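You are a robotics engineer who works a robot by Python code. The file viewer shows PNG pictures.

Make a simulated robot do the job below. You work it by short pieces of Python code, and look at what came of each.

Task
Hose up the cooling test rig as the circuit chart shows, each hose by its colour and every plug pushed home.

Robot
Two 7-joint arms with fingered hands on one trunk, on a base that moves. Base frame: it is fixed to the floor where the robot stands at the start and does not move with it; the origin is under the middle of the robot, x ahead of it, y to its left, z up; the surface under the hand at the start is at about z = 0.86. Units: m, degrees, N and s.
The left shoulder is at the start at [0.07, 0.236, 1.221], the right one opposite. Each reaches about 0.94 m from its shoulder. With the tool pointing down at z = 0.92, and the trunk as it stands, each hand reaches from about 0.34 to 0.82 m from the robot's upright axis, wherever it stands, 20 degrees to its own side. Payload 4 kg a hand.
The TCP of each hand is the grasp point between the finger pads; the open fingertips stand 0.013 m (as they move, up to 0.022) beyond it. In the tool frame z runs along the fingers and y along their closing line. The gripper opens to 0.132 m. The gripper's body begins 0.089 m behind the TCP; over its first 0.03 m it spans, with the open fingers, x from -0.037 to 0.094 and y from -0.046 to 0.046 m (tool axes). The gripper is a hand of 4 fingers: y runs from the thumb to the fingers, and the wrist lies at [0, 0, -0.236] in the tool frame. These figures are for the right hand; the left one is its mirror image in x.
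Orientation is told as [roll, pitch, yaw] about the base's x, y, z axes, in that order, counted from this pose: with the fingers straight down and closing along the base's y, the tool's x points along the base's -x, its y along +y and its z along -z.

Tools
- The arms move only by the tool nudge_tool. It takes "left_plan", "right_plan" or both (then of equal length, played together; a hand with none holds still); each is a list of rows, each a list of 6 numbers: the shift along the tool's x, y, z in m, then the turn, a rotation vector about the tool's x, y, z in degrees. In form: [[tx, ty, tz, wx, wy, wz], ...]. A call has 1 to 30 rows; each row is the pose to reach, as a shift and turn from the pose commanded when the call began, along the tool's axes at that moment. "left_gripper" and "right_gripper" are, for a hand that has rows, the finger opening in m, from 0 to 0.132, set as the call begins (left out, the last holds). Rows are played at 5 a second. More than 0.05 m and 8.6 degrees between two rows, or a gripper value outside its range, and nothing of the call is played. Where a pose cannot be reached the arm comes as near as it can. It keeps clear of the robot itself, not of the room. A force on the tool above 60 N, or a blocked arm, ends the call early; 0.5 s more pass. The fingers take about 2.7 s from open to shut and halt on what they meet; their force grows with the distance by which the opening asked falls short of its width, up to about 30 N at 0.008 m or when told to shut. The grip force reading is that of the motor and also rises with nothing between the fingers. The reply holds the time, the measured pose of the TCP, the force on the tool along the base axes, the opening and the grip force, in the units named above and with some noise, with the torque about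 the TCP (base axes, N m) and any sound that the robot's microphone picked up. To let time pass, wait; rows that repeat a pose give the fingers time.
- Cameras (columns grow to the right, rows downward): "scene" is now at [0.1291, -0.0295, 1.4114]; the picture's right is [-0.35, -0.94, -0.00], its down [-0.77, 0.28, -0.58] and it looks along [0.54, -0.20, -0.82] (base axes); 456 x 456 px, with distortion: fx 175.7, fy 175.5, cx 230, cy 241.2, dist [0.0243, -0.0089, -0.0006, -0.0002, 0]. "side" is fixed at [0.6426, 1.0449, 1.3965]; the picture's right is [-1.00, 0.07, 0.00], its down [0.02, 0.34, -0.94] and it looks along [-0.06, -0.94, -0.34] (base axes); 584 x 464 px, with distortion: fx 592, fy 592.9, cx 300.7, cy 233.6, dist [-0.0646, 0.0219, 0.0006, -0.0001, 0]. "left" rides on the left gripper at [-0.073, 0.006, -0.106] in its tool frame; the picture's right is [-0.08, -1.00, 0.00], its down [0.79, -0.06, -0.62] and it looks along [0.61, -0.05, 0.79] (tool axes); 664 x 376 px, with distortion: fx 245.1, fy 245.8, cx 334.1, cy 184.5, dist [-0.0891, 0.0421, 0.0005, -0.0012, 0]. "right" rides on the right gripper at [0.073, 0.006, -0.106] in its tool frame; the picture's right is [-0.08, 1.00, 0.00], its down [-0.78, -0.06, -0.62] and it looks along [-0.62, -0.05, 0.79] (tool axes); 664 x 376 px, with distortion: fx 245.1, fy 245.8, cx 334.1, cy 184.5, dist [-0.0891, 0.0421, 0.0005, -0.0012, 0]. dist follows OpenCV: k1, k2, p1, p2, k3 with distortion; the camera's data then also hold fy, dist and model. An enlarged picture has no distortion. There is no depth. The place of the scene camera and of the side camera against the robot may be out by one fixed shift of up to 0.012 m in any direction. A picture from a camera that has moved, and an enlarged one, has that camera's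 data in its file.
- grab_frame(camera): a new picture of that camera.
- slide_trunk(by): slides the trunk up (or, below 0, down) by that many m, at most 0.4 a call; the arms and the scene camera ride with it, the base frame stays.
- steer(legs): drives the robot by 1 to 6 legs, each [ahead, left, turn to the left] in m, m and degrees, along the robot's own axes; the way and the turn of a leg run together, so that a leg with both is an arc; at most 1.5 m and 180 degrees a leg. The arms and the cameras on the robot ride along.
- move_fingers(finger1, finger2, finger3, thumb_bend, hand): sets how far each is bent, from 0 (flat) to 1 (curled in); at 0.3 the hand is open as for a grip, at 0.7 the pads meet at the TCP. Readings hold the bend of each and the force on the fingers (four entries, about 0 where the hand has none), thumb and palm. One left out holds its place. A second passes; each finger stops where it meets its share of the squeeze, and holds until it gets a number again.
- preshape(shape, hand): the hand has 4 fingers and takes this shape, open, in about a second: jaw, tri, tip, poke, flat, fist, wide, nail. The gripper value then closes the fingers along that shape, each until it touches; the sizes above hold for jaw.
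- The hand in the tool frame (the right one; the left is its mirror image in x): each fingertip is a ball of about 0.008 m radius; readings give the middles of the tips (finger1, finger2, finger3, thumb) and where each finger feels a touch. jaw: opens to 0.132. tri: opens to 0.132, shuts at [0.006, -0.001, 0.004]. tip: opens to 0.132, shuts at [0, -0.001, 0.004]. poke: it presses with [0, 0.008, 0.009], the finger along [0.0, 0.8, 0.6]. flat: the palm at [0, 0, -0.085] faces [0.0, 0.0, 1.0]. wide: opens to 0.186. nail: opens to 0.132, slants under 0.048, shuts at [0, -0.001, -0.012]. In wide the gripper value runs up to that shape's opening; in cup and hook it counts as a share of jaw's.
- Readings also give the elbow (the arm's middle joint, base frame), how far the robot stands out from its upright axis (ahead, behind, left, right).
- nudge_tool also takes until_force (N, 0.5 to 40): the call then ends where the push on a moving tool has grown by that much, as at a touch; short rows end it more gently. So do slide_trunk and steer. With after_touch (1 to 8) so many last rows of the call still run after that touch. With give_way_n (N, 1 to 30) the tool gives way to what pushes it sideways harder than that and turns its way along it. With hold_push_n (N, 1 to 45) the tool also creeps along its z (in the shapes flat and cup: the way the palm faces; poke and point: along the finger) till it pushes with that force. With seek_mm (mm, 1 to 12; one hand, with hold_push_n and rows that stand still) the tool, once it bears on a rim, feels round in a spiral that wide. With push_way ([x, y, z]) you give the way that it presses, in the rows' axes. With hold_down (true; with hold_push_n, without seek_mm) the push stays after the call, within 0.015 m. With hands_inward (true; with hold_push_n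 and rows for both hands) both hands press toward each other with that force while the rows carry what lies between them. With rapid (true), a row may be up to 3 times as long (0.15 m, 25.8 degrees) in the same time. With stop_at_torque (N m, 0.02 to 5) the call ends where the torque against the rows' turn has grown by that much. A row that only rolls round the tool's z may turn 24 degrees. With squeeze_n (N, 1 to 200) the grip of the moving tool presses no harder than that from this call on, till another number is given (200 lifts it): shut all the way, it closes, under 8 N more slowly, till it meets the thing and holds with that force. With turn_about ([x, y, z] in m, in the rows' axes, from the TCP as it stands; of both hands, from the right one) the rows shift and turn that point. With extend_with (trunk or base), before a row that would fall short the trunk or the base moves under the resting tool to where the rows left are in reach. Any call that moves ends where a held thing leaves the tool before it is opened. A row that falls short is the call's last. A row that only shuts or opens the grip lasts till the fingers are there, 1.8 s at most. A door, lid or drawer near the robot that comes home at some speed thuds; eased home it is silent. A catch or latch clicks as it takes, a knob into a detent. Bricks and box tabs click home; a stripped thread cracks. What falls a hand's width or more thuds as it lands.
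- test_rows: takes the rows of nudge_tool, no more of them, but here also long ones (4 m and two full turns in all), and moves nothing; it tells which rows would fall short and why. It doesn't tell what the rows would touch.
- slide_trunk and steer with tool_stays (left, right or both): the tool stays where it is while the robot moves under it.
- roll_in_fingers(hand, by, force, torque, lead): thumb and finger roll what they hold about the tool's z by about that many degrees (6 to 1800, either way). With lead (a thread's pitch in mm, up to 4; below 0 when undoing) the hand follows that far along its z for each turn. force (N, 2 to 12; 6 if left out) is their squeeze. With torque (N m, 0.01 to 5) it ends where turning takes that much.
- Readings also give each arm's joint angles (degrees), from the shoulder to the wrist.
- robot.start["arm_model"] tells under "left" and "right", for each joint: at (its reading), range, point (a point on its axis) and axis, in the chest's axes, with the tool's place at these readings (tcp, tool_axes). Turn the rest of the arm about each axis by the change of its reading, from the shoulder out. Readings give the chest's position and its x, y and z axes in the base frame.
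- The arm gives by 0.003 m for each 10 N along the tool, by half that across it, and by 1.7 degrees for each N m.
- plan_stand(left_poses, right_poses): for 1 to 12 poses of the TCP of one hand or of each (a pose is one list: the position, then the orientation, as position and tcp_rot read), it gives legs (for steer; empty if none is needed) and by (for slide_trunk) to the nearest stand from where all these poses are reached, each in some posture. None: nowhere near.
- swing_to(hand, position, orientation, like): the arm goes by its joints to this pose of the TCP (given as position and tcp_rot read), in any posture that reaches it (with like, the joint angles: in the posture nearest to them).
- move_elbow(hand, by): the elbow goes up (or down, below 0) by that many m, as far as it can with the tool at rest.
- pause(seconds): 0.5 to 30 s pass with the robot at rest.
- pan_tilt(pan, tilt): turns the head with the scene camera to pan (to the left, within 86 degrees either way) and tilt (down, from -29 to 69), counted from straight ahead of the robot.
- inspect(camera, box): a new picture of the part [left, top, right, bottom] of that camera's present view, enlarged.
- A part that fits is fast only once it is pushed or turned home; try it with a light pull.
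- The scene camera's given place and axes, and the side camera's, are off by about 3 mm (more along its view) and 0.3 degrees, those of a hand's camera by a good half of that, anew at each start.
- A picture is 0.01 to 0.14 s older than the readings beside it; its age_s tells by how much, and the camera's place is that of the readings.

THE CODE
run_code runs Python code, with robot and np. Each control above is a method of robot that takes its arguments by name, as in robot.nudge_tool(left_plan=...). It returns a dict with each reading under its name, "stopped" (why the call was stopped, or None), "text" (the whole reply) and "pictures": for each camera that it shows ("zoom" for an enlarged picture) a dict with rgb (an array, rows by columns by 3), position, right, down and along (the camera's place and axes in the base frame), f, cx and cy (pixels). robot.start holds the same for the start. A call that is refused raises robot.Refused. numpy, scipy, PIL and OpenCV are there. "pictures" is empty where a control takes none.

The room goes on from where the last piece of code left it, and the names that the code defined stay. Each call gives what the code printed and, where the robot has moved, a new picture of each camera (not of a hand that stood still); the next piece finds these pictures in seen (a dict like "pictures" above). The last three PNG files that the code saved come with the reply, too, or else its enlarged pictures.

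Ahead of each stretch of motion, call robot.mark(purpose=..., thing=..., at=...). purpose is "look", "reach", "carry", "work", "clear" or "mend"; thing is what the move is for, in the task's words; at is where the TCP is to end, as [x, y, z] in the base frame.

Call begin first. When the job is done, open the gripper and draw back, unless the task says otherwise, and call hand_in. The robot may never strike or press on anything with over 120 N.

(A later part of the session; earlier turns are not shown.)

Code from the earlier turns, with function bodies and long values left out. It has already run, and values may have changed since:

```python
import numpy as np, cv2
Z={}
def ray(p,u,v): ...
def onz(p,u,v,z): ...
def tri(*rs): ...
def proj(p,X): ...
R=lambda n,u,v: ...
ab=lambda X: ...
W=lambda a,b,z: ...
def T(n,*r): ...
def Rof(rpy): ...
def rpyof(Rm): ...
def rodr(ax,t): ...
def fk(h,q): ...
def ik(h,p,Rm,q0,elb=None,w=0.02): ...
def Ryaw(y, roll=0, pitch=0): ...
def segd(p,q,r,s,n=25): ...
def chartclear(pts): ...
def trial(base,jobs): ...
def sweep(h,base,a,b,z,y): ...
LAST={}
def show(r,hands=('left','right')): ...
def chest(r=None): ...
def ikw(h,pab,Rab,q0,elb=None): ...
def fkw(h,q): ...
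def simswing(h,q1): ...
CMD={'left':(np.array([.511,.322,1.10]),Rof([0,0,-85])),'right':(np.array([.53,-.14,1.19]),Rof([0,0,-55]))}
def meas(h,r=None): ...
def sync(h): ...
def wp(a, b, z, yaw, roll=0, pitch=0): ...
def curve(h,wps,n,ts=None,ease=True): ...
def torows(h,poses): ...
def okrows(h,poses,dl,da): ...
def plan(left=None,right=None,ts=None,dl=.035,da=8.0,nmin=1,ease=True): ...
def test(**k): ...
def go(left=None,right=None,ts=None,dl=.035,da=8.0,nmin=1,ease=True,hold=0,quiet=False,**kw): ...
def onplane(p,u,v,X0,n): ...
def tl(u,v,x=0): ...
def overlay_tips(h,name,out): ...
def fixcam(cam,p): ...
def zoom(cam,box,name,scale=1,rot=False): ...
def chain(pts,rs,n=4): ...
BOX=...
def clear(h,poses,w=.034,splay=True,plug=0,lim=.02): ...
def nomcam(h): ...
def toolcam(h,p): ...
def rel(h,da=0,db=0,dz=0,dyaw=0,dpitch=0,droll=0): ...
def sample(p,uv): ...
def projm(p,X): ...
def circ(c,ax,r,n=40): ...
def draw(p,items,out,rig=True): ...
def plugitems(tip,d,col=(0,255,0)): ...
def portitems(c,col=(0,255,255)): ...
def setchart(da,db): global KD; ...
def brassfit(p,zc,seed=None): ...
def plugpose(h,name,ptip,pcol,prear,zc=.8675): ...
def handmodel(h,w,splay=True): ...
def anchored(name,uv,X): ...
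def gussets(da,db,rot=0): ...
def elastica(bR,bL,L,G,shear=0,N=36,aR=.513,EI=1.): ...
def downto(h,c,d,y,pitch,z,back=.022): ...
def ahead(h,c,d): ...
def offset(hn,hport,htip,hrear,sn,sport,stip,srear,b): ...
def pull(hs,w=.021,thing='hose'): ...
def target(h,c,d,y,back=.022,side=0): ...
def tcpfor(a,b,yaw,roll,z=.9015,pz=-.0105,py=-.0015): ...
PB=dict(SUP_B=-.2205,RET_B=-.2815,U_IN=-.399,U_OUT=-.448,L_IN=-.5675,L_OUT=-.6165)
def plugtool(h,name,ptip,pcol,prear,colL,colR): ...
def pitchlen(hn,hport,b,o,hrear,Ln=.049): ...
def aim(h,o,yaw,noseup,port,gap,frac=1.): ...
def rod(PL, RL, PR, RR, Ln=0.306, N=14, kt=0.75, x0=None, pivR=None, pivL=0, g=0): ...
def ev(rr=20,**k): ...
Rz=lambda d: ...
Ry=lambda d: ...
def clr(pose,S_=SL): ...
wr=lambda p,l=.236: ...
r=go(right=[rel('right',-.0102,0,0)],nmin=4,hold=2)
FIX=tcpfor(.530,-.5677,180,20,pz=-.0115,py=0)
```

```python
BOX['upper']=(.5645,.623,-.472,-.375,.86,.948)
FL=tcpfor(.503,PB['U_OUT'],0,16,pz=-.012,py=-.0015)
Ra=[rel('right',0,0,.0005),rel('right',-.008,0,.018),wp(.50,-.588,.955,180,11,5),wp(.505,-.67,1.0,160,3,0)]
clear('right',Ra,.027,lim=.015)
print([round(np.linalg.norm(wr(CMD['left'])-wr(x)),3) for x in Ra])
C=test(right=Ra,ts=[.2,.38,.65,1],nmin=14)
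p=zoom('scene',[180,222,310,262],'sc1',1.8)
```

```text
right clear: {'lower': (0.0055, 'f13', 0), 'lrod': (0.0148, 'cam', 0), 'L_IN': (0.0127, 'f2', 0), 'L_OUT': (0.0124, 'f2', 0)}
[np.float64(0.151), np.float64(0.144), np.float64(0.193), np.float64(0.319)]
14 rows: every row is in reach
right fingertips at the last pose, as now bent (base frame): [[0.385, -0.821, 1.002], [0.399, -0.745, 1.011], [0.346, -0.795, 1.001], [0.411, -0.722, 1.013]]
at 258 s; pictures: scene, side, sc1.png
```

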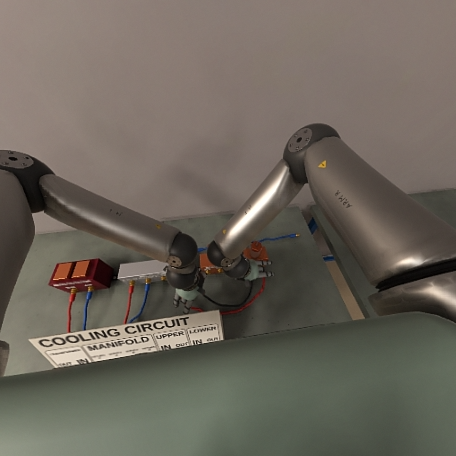

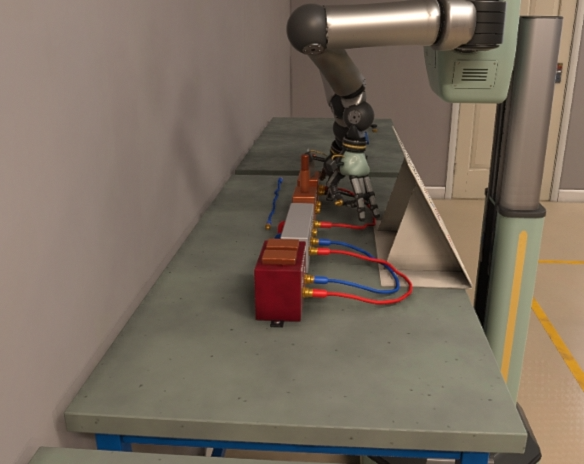

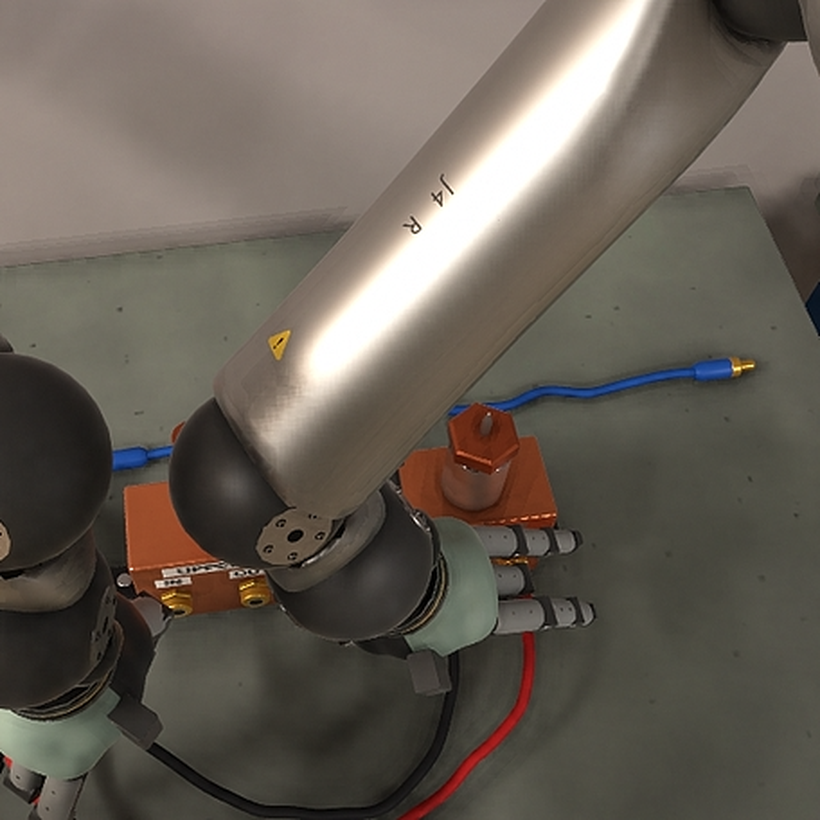

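```python
bR=[ab(onz(Z['sc1'],*p,.8675)) for p in((755,365),(741,366),(694,371))];print(bR)
robot.mark(purpose='clear',thing='black plug in Lower IN',at=list(W(.505,-.67,1.0)))
r=go(right=Ra,ts=[.2,.38,.65,1],nmin=14,right_gripper=.027,quiet=True)
print(r['stopped'],meas('right')[0])
if not r['stopped']:
    robot.mark(purpose='carry',thing='black hose second plug to Upper OUT',at=list(W(*FL[0])))
    Lp=[wp(.476,-.385,.922,30,4,-3),wp(.470,-.425,.908,10,13),wp(.478,FL[0][1],.897,0,16),FL]
    Rb=[wp(.56,-.76,.99,135),wp(.65,-.805,.965,108),wp(.695,-.81,.935,93),wp(.700,-.81,.905,91)]
    clear('left',Lp,.012,lim=.02);clear('right',Rb,.027,lim=.03)
    r=go(left=Lp,right=Rb,ts=[.3,.6,.8,1],nmin=18)
    p=zoom('left',[280,50,420,215],'gl',1.6)
    p=zoom('side',[312,185,352,220],'gs2',1.6)
```

```text
[array([ 0.7002, -0.8357,  0.8675]), array([ 0.7008, -0.8248,  0.8675]), array([ 0.7012, -0.7878,  0.8675])]
left_touch [None, [-0.0007, 0.0041, -0.0125], None, [0.0009, -0.0088, -0.0128]]
right joints allow a turn about the tool's z of [250.0, -90.0]
None [ 0.5036 -0.6702  1.    ]
left clear: {'urod': (0.0083, 'cam', 2)}
right clear: {}
t 267.6 stopped None
left ab [ 0.5026 -0.4446  0.8907] rpy [16.2  0.  -0.3] F [-0.1  0.4 -1.2] w 0.0083 gf 22.1 ff [0.0, 18.9, 0.0, 0.0, 18.6, 0.0] q [88.7, -14.6, -125.8, 93.5, -70.1, 1.2, -72.7] elb [ 0.54 -0.3   1.36]
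right ab [ 0.6997 -0.8098  0.9042] rpy [ 0.2 -0.2 91.3] F [-0.2 -0.8 -0.2] w 0.0273 gf 0.1 ff [0.1, 0.0, 0.0, 0.0, 0.0, 0.0] q [89.2, 47.1, -121.3, 79.3, -58.4, 5.2, -57.2] elb [ 0.47 -0.9   1.36]
left_touch [None, [-0.0006, 0.0051, -0.0124], None, [0.0004, -0.0087, -0.0124]]
left joints allow a turn about the tool's z of [100.0, -250.0]
right joints allow a turn about the tool's z of [240.0, -120.0]
at 268 s; pictures: scene, right, left, side, gl.png, gs2.png
```

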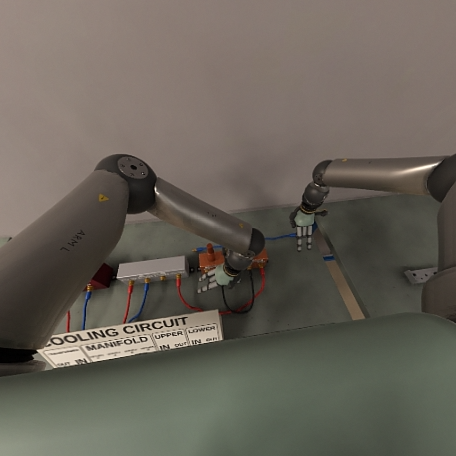

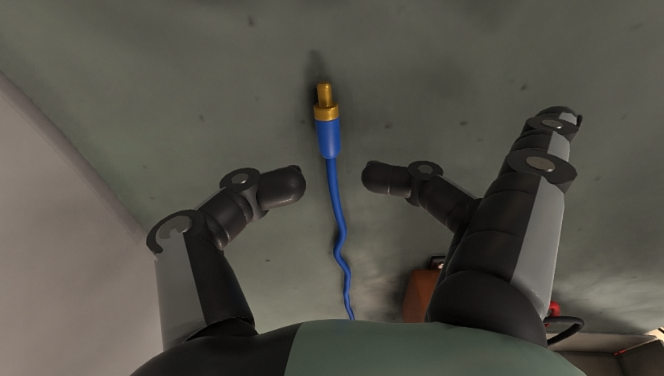

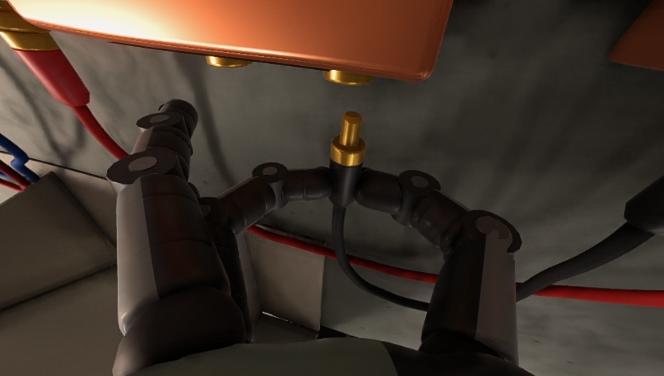

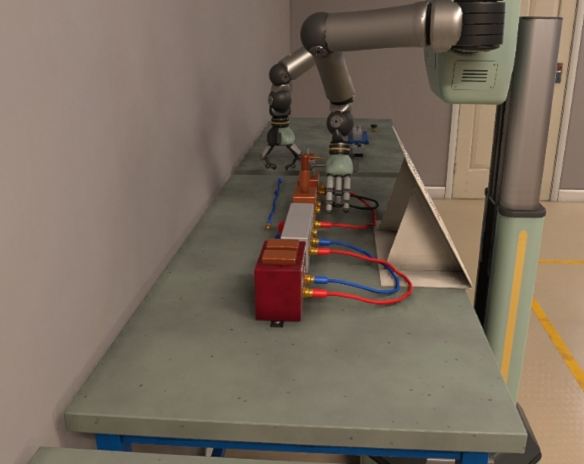

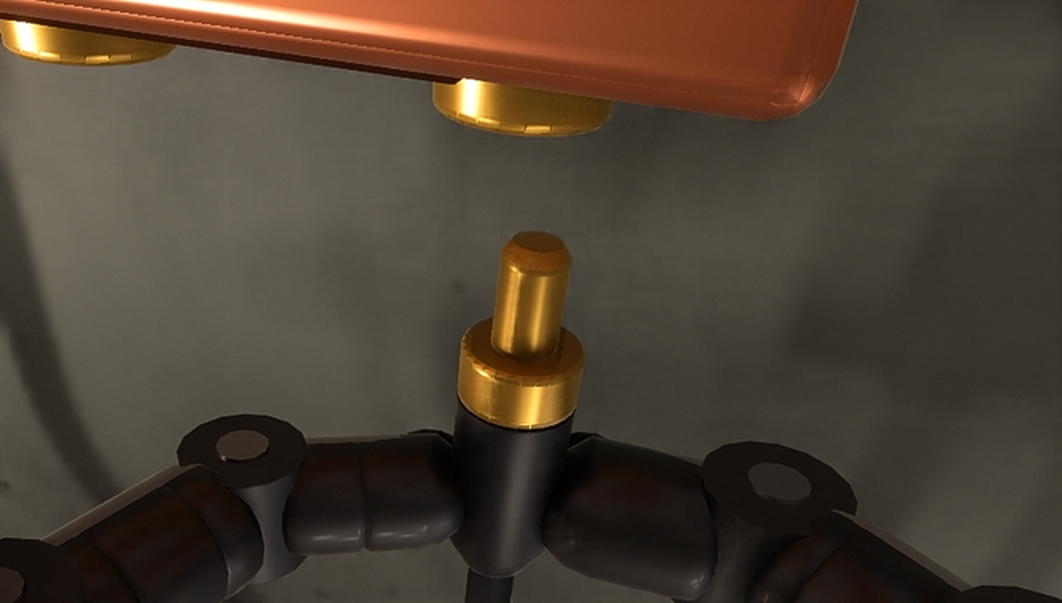

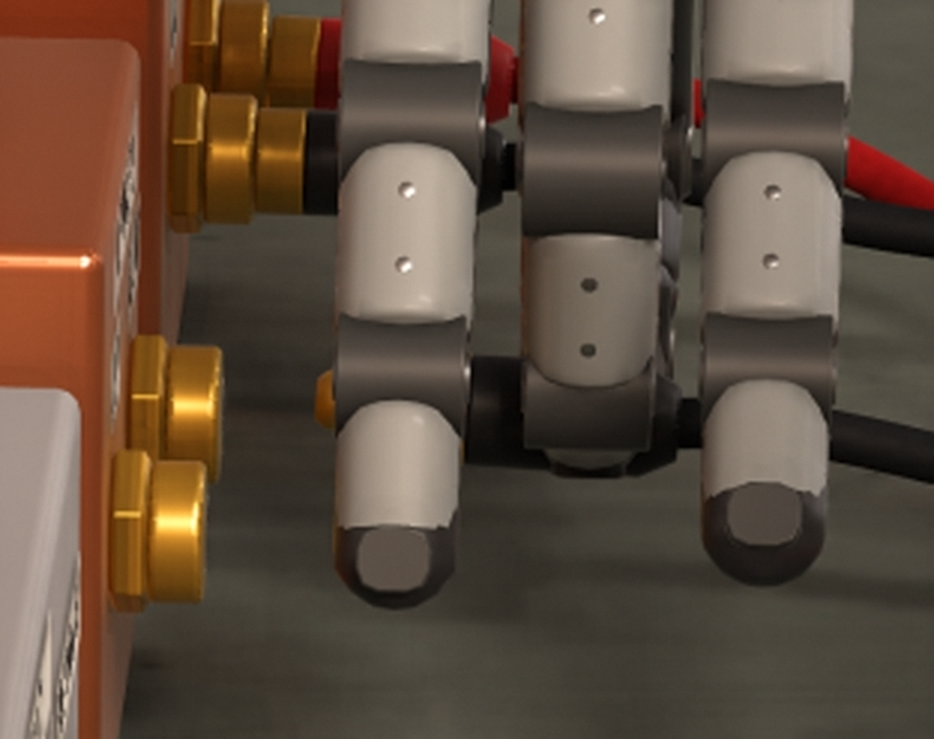

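```python
sync('left')
oL=offset('gl',(523,112),(539,241),(497,560),'gs2',(220,414),(315,398),(678,421),PB['U_OUT'])
pt=ab(onz(Z['gl'],523,112,.9015));print(pt)
port=[pt[0],PB['U_OUT'],.9015]
Ta=aim('left',oL[0],oL[1],oL[2],port,.007,.8);Tb=(Ta[0]+[.010,0,0],Ta[1])
if abs(oL[0][1])<.005 and abs(oL[0][2])<.005:
    robot.mark(purpose='work',thing='push the black hose plug home in Upper OUT',at=list(W(.530,-.445,.889)))
    r=go(left=[Ta,Tb],ts=[.5,1],nmin=7,until_force=5)
    p=zoom('side',[312,185,352,220],'gs2',1.3)
```

```text
shift [-0.0018 -0.0018  0.0001] tip-port [-0.0126 -0.0036  0.0015] res 0.0002 yaw -0.9 noseup 2.3 len 0.0504
[ 0.5498 -0.4462  0.9015]
left tip in tool [-0.0347 -0.0031 -0.0137] dP [ 0.0051  0.0032 -0.0003] rpy [16.2  1.8  0.4]
t 269.4 stopped None
left ab [ 0.5178 -0.4412  0.8893] rpy [16.1  1.8  0.2] F [-1.3  0.4 -0.5] w 0.0083 gf 21.9 ff [0.0, 19.1, 0.1, 0.1, 18.4, 0.0] q [89.3, -13.7, -126.7, 90.8, -68.7, 4.2, -76.2] elb [ 0.54 -0.3   1.36]
left_touch [None, [0.0001, 0.0046, -0.0113], None, [-0.0001, -0.0091, -0.0125]]
left joints allow a turn about the tool's z of [100.0, -250.0]
at 269 s; pictures: scene, left, side, gs2.png
```

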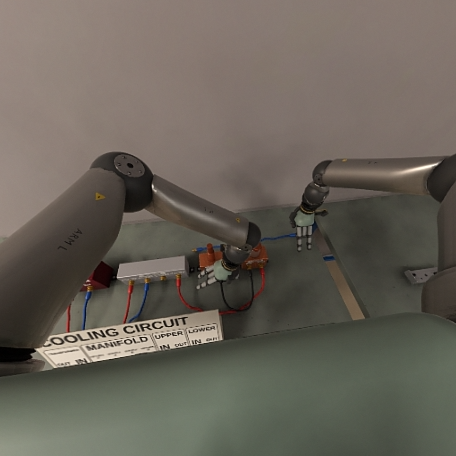

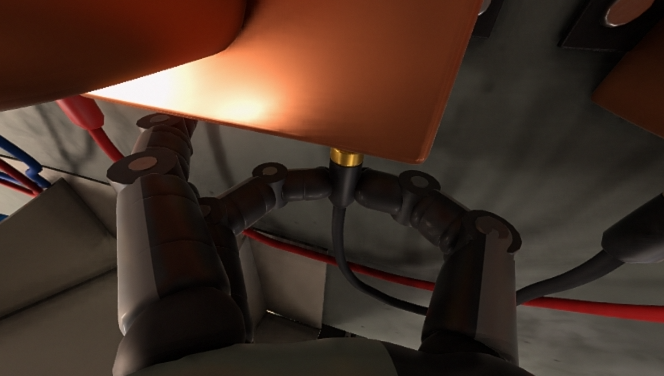

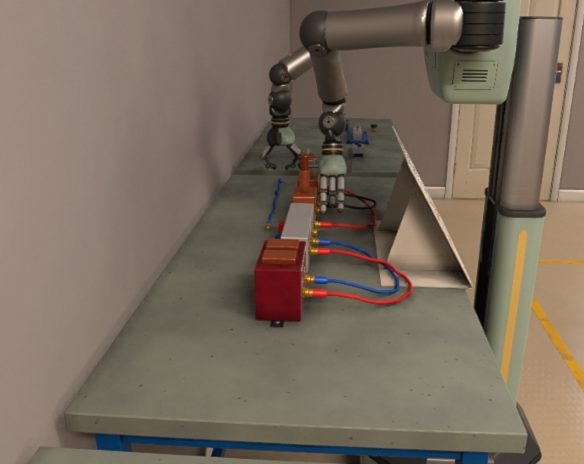

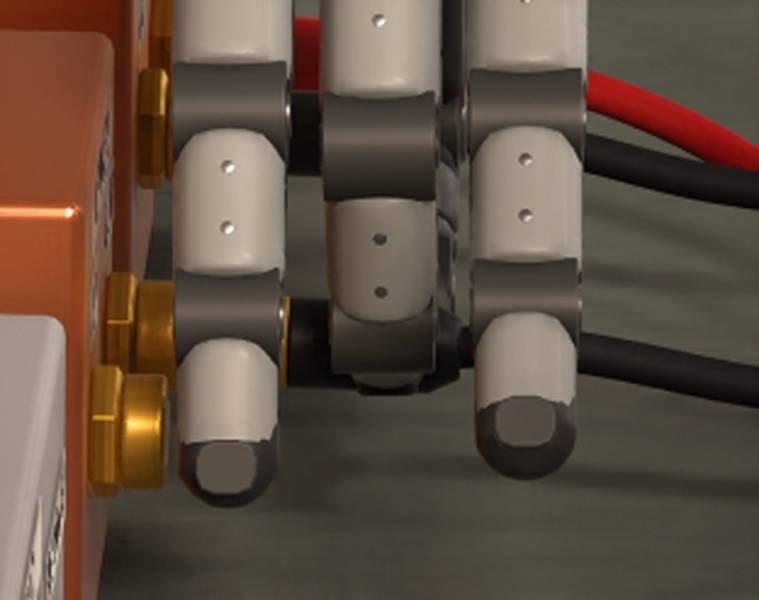

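```python
def push(h,da,dz=0,pitch=0,db=0):
    P,Rm=CMD[h];c=np.array([0,0,-.012]);Rn=Rm@Ry(pitch)
    return (P+Rm@c-Rn@c+[da,db,dz],Rn)
T=push('left',.0185,-.0005,-4)
if wr(T)[0]-T[0][0]>0: T=push('left',.0185,-.0005,4)
print(rpyof(T[1]),wr(T)-T[0])
r=go(left=[T],nmin=7,hold=1,until_force=19)
p=zoom('side',[312,185,352,220],'gs2',1.3)
```

```text
[16.2035 -1.9999 -0.7099] [-0.0087 -0.0658  0.2265]
t 271.4 stopped None
left ab [ 0.5303 -0.4401  0.8887] rpy [16.1 -1.6 -1. ] F [-16.6   1.3   0.1] w 0.0084 gf 22.0 ff [0.0, 19.8, 0.0, 0.0, 17.9, 0.1] q [89.8, -14.4, -127.6, 90.5, -68.4, 1.7, -76.2] elb [ 0.54 -0.3   1.36]
left_touch [None, [0.0, 0.0045, -0.0117], None, [-0.0004, -0.009, -0.0131]]
left joints allow a turn about the tool's z of [100.0, -250.0]
heard snap
at 271 s; pictures: scene, left, side, gs2.png
```

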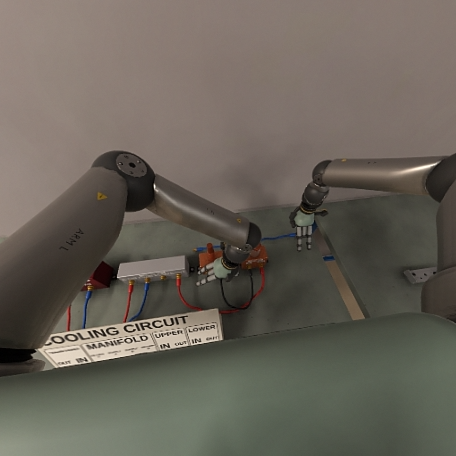

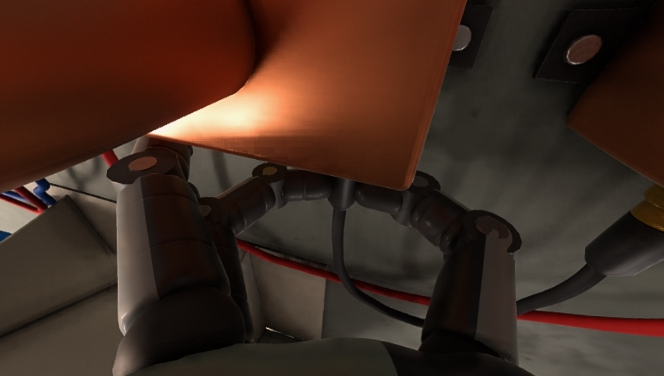

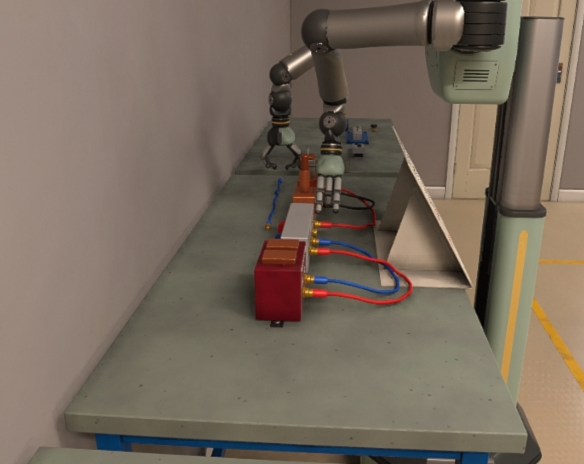

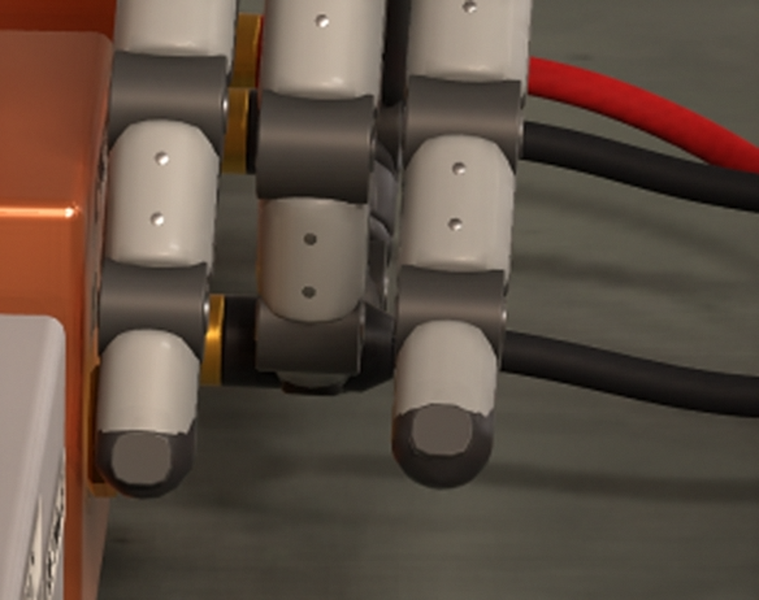

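```python
robot.mark(purpose='work',thing='light pull on the black plug in Upper OUT',at=list(W(.528,-.441,.889)))
r=go(left=[rel('left',-.0112,0,0)],nmin=4,hold=2);print(ab(r['left_mean force']),ab(r['left_wrist_force']))
p=zoom('side',[245,170,335,240],'gs2',1.5)
p=zoom('right',[250,65,410,185],'gr',1.4)
```

```text
t 272.8 stopped None
left ab [ 0.5267 -0.4406  0.8888] rpy [16.1 -1.9 -0.7] F [ 3.6 -1.1 -0.1] w 0.0084 gf 21.6 ff [0.1, 18.9, 0.1, 0.0, 19.6, 0.1] q [89.8, -14.3, -127.3, 91.7, -68.7, 0.9, -74.9] elb [ 0.54 -0.3   1.36]
left_mean force [2.45, -0.62, 0.17]
left_touch [None, [0.0002, 0.0051, -0.0117], None, [0.0, -0.0089, -0.0135]]
right_mean force [-0.17, -0.55, 0.05]
left joints allow a turn about the tool's z of [100.0, -250.0]
[ 2.5135 -0.2634  0.17  ] [ 3.5938 -1.0975 -0.1   ]
at 273 s; pictures: scene, side, gs2.png, gr.png
```

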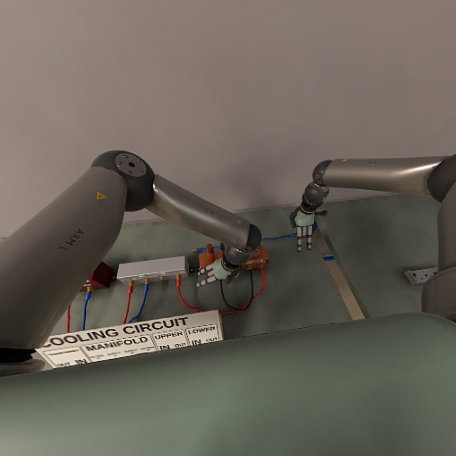

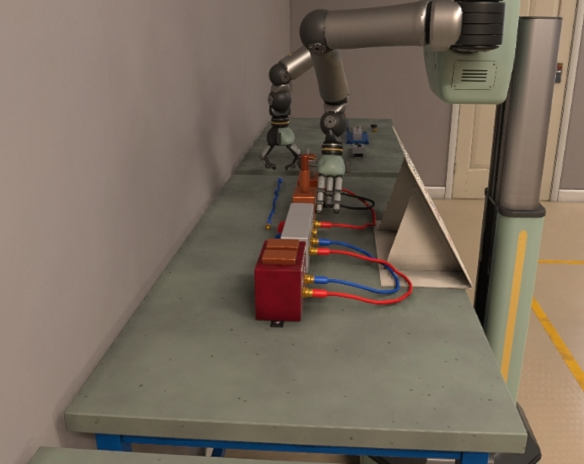

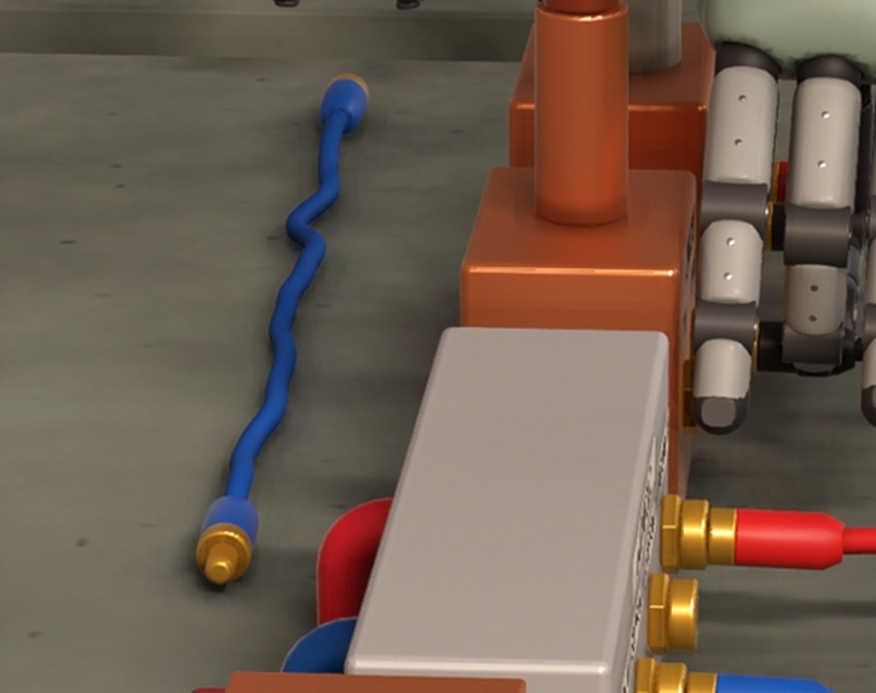

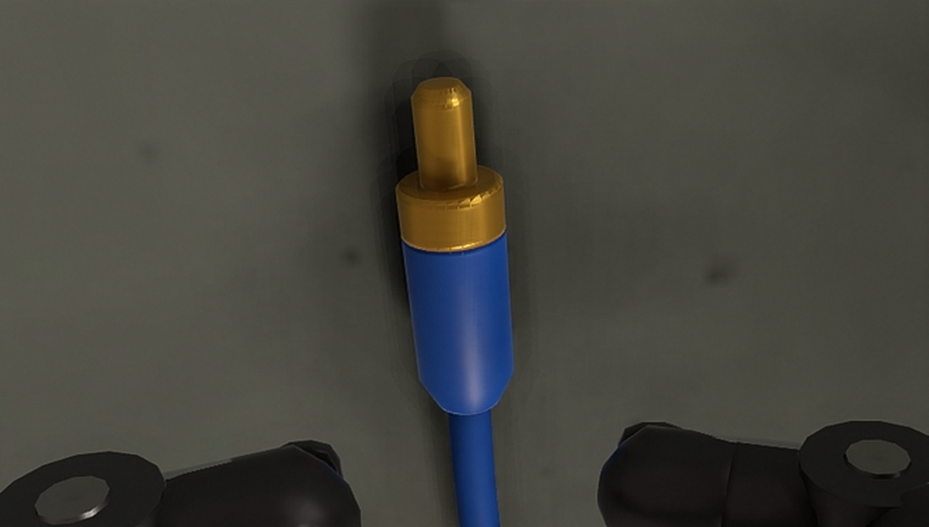

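```python
cr,dr_,yr=plugpose('right','gr',(439,84),(450,183),(470,404))
print('blueL side',[ab(onz(Z['gs2'],*p,.872)) for p in((219,572),(224,549),(238,498))])
sync('left');CMD['left']=rel('left',-.0015)
La=[rel('left',0,0,.0005),rel('left',-.008,0,.02),wp(.50,-.425,.965,3,12),wp(.53,-.335,1.0,25,5),wp(.62,-.30,1.0,58,1)]
clear('left',La,.026,lim=.02)
robot.mark(purpose='clear',thing='black plug in Upper OUT',at=list(W(.62,-.30,1.0)))
C=test(left=La,ts=[.17,.3,.48,.73,1],nmin=17)
```

```text
right collar [ 0.7037 -0.8303  0.8675] [ 0.7036 -0.8306  0.8675] len 0.0487 yaw -88.9
blueL side [array([ 0.6841, -0.3372,  0.872 ]), array([ 0.6851, -0.356 ,  0.872 ]), array([ 0.6866, -0.3994,  0.872 ])]
left clear: {'upper': (0.0081, 'f13', 0), 'urod': (-0.0098, 'cam', 2), 'U_IN': (0.0151, 'f2', 0), 'U_OUT': (0.0159, 'thumb', 0)}
17 rows: every row is in reach
left fingertips at the last pose, as now bent (base frame): [[0.526, -0.318, 0.998], [0.564, -0.379, 1.013], [0.489, -0.346, 1.002], [0.584, -0.396, 1.014]]
at 273 s; pictures: scene, side
```

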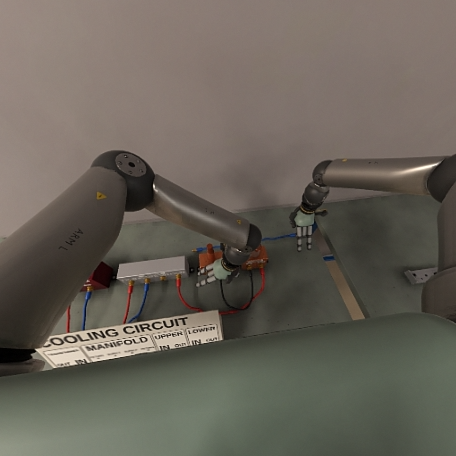

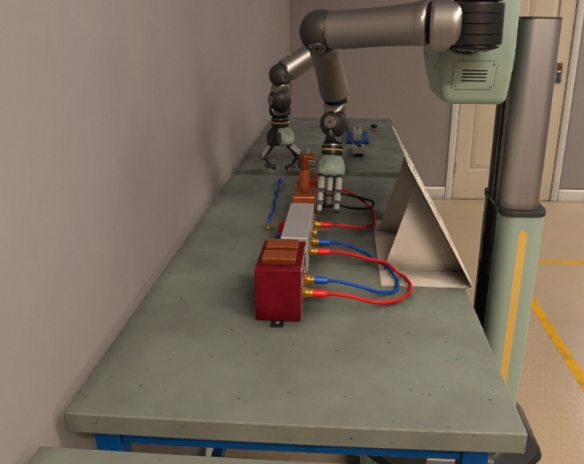

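```python
La=[rel('left',0,0,.0005),rel('left',-.008,-.001,.02),wp(.502,-.442,.975,0,15,-1),wp(.512,-.40,1.005,10,9),wp(.55,-.325,1.01,33,4),wp(.63,-.30,1.0,60,1)]
clear('left',La,.026,lim=.02)
ts=[.15,.26,.43,.58,.78,1]
C=plan(left=La,ts=ts,nmin=19);clear('left',C['left'],.026,lim=.02)
```

```text
left clear: {'upper': (0.0081, 'f13', 0), 'urod': (0.003, 'thumb', 4), 'U_IN': (0.0151, 'f2', 0), 'U_OUT': (0.0159, 'thumb', 0)}
left clear: {'upper': (0.0081, 'f13', 0), 'urod': (0.007, 'cam', 3), 'U_IN': (0.0151, 'f2', 0), 'U_OUT': (0.0159, 'thumb', 0)}
at 273 s; pictures: none, as the robot has not moved
```

```python
La=[rel('left',0,0,.0005),rel('left',-.008,-.002,.02),wp(.498,-.443,.975,0,15,-1),wp(.502,-.39,1.005,10,9),wp(.54,-.305,1.01,33,4),wp(.635,-.29,1.0,62,1)]
C=plan(left=La,ts=ts,nmin=19);clear('left',C['left'],.026,lim=.025)
r=go(left=La,ts=ts,nmin=19,left_gripper=.026)
p=zoom('scene',[160,235,290,325],'sc1',1.6)
```

```text
left clear: {'upper': (0.0081, 'f13', 0), 'urod': (0.007, 'cam', 3), 'U_IN': (0.0151, 'f2', 0), 'U_OUT': (0.0159, 'thumb', 0)}
t 278.0 stopped None
left ab [ 0.6365 -0.29    0.9999] rpy [ 1.1 -0.3 61.9] F [-0.3  0.9  0.4] w 0.0271 gf 0.0 ff [0.1, 0.1, 0.0, 0.0, 0.0, 0.0] q [101.5, 27.3, -118.8, 105.3, -65.6, 4.3, -42.1] elb [ 0.53 -0.06  1.44]
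left joints allow a turn about the tool's z of [140.0, -220.0]
at 278 s; pictures: scene, left, side, sc1.png
```

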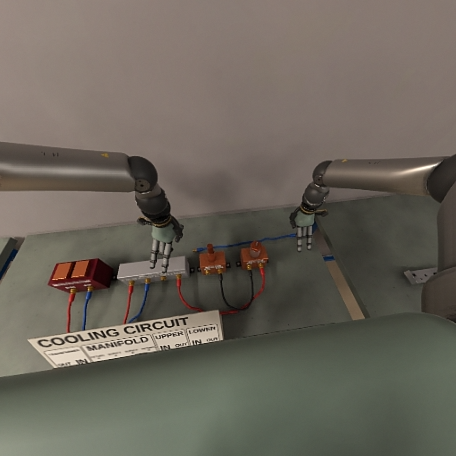

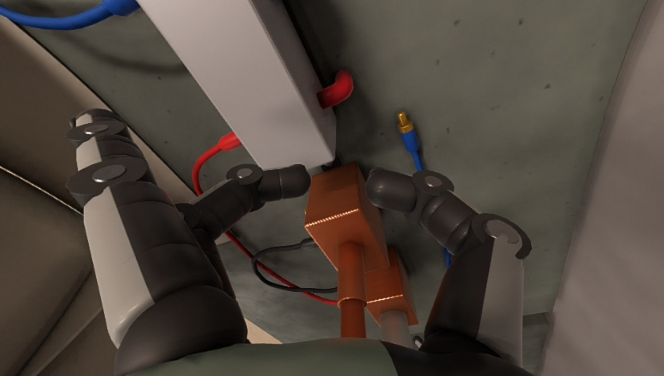

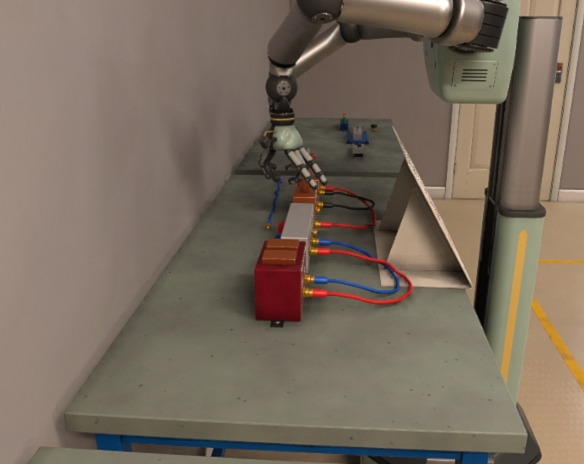

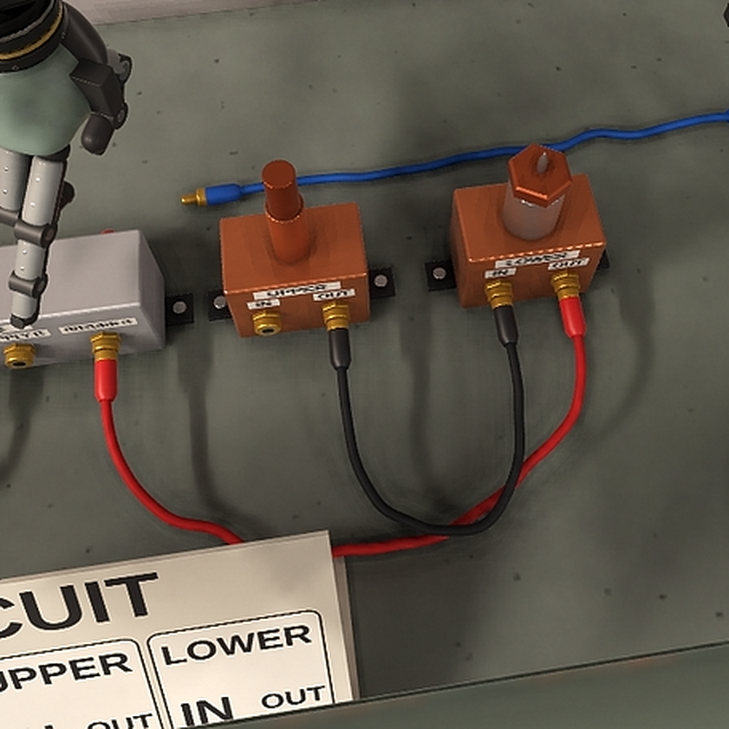

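```python
p=zoom('left',[320,90,460,190],'gl',1.4)
```

```text
at 278 s; pictures: gl.png
```

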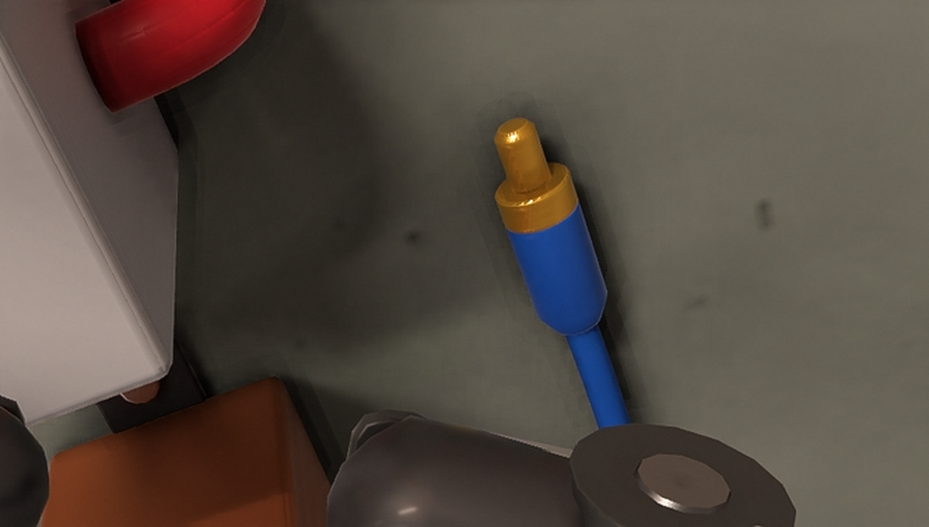

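```python
cl,dl_,yl=plugpose('left','gl',(512,125),(532,183),(580,326))
print('upper corner',ab(onz(Z['gl'],279,378,.86)),'manif corner',ab(onz(Z['gl'],178,150,.86)))
gb=cl[1]-.021
Lp=[wp(.722,-.335,.985,84),wp(.738,gb,.945,90),wp(.737,gb,.8775,90)]
sync('right');dR,dyR,zR=target('right',cr,dr_,yr,back=.0215)
Rp=[rel('right',dR[0]*.8,dR[1]*.8,-.012,dyR),rel('right',dR[0],dR[1],-.028,dyR),rel('right',dR[0],dR[1],.8582-zR,dyR)]
clear('left',Lp,.06,lim=.02)
robot.mark(purpose='reach',thing='last blue hose plugs',at=list(W(.737,gb,.8775)))
r=go(left=Lp,right=Rp,ts=[.4,.66,1],nmin=16,left_gripper=.124)
p=zoom('side',[235,185,305,245],'gs2',1.5)
p=zoom('right',[234,90,424,230],'gr',1.3)
```

```text
left collar [ 0.6858 -0.3479  0.8675] [ 0.6854 -0.3473  0.8675] len 0.05 yaw 92.7
upper corner [ 0.6209 -0.376   0.86  ] manif corner [ 0.6214 -0.3159  0.86  ]
right to [ 0.7033 -0.809   0.8675] dyaw -0.2
left clear: {'upper': (0.005, 'f13', 2)}
t 281.6 stopped None
left ab [ 0.7379 -0.3685  0.8789] rpy [-0.1 -0.2 90.2] F [ 1.3 -0.2  1. ] w 0.1244 gf 0.1 ff [0.0, 0.0, 0.0, 0.0, 0.0, 0.0] q [83.1, 5.2, -119.1, 61.2, -60.3, 7.1, -30.2] elb [ 0.56 -0.19  1.33]
right ab [ 0.7022 -0.8083  0.8593] rpy [ 0.2 -0.2 91.3] F [-1.   0.4  0.3] w 0.0273 gf 0.0 ff [0.1, 0.1, 0.1, 0.0, 0.0, 0.0] q [83.5, 44.1, -121.5, 73.8, -53.8, 5.1, -58.4] elb [ 0.48 -0.89  1.34]
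left joints allow a turn about the tool's z of [160.0, -230.0]
right joints allow a turn about the tool's z of [250.0, -120.0]
at 282 s; pictures: scene, right, left, side, gs2.png, gr.png
```

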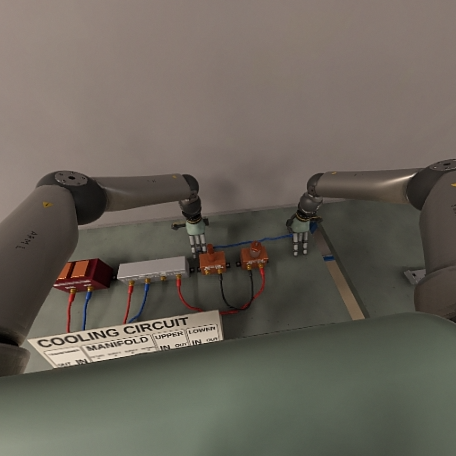

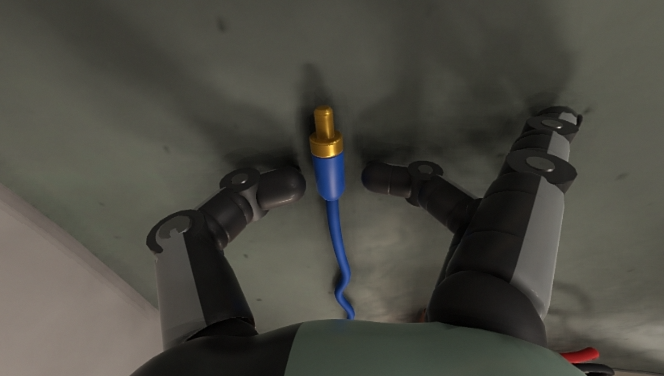

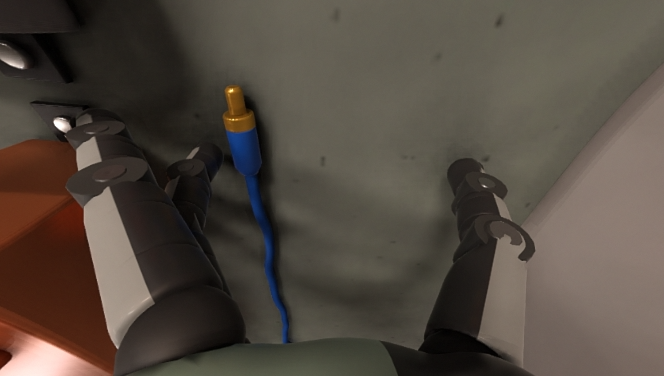

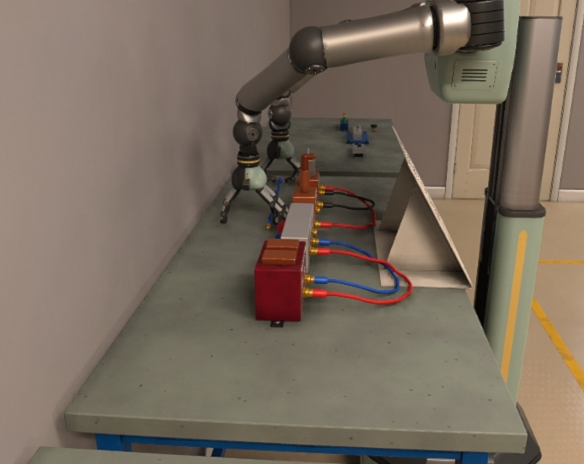

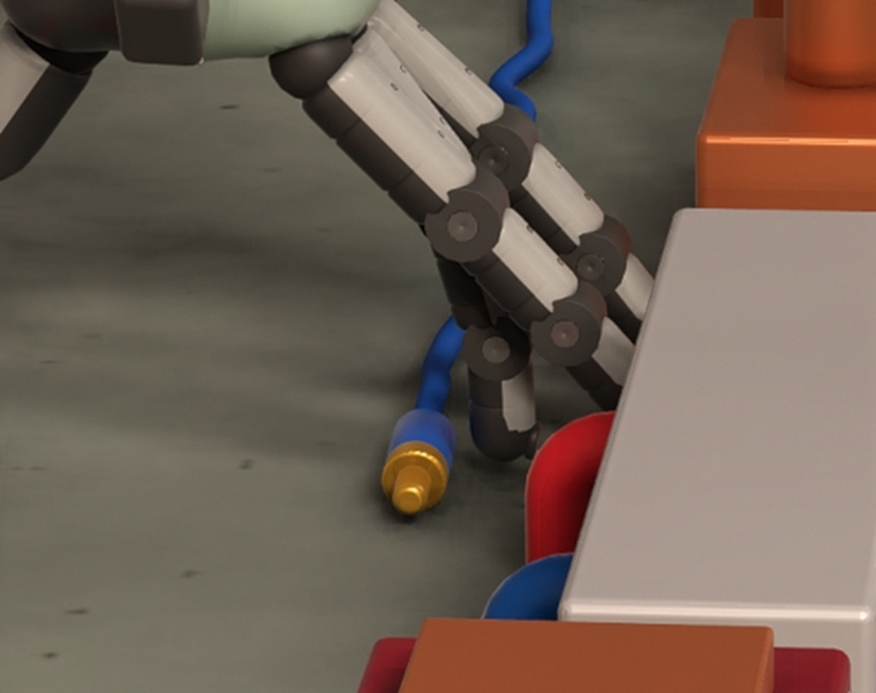

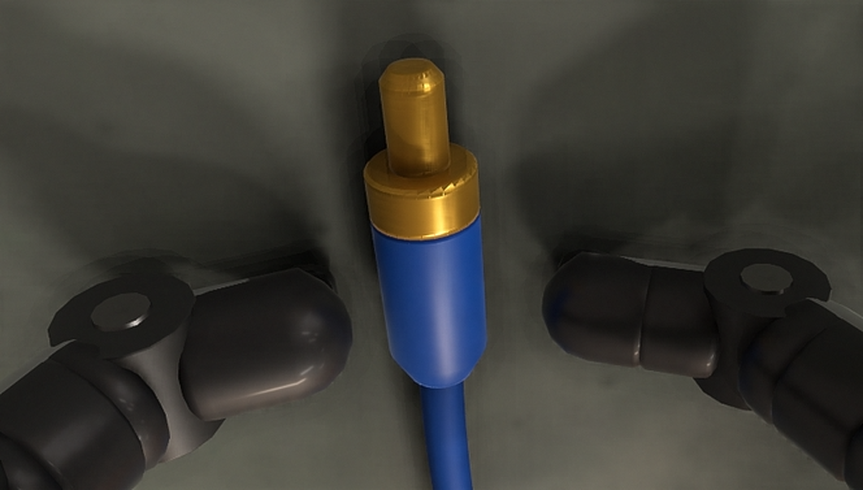

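```python
print(LAST['left_fingertips'])
cr,dr_,yr=plugpose('right','gr',(411,67),(422,170),(444,376));a2=ahead('right',cr,dr_)
sh=(a2-.0215)*dr_;print(sh)
Rr=rel('right',sh[0],sh[1],-.0013)
robot.mark(purpose='work',thing='draw the blue plug out from behind the housing',at=list(W(.795,-.372,.878)))
r=go(left=[rel('left',.004,.001,-.0005),rel('left',.056,-.003,-.0005)],right=[Rr,Rr],ts=[.2,1],nmin=10,left_gripper=.118,right_gripper=0,squeeze_n=22)
p=zoom('left',[170,60,370,200],'gl',1.5)
p=zoom('right',[234,90,424,230],'gr',1.3)
```

```text
[[-0.0236, 0.1016, -0.0122], [0.0002, 0.0697, 0.0042], [0.0227, 0.1018, -0.0124], [-0.0005, -0.0722, 0.0039]]
right collar [ 0.7021 -0.8295  0.8675] [ 0.7032 -0.83    0.8675] len 0.0496 yaw -88.8
right collar ahead 0.0214 side -0.0
[-0.      0.0001 -0.    ]
t 284.7 stopped None
left ab [ 0.7937 -0.3713  0.879 ] rpy [-0.1 -0.2 90.1] F [ 0.4  0.4 -0.6] w 0.1175 gf 0.2 ff [0.1, 0.1, 0.1, 0.1, 0.0, 0.0] q [79.9, -6.5, -125.8, 34.1, -60.3, 21.0, -40.4] elb [ 0.54 -0.26  1.31]
right ab [ 0.6999 -0.8089  0.859 ] rpy [ 1.2 -0.3 91.1] F [-2.  -0.5  5. ] w 0.0082 gf 22.3 ff [2.3, 18.6, 3.1, 0.0, 18.6, 0.0] q [83.5, 43.4, -121.7, 72.6, -54.7, 6.3, -58.7] elb [ 0.48 -0.88  1.34]
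right_touch [[0.0244, 0.0939, 0.0024], [-0.0007, 0.0052, -0.0122], [-0.0223, 0.0909, 0.0022], [-0.0004, -0.0088, -0.0132]]
left joints allow a turn about the tool's z of [150.0, -230.0]
right joints allow a turn about the tool's z of [250.0, -120.0]
at 285 s; pictures: scene, right, left, side, gl.png, gr.png
```

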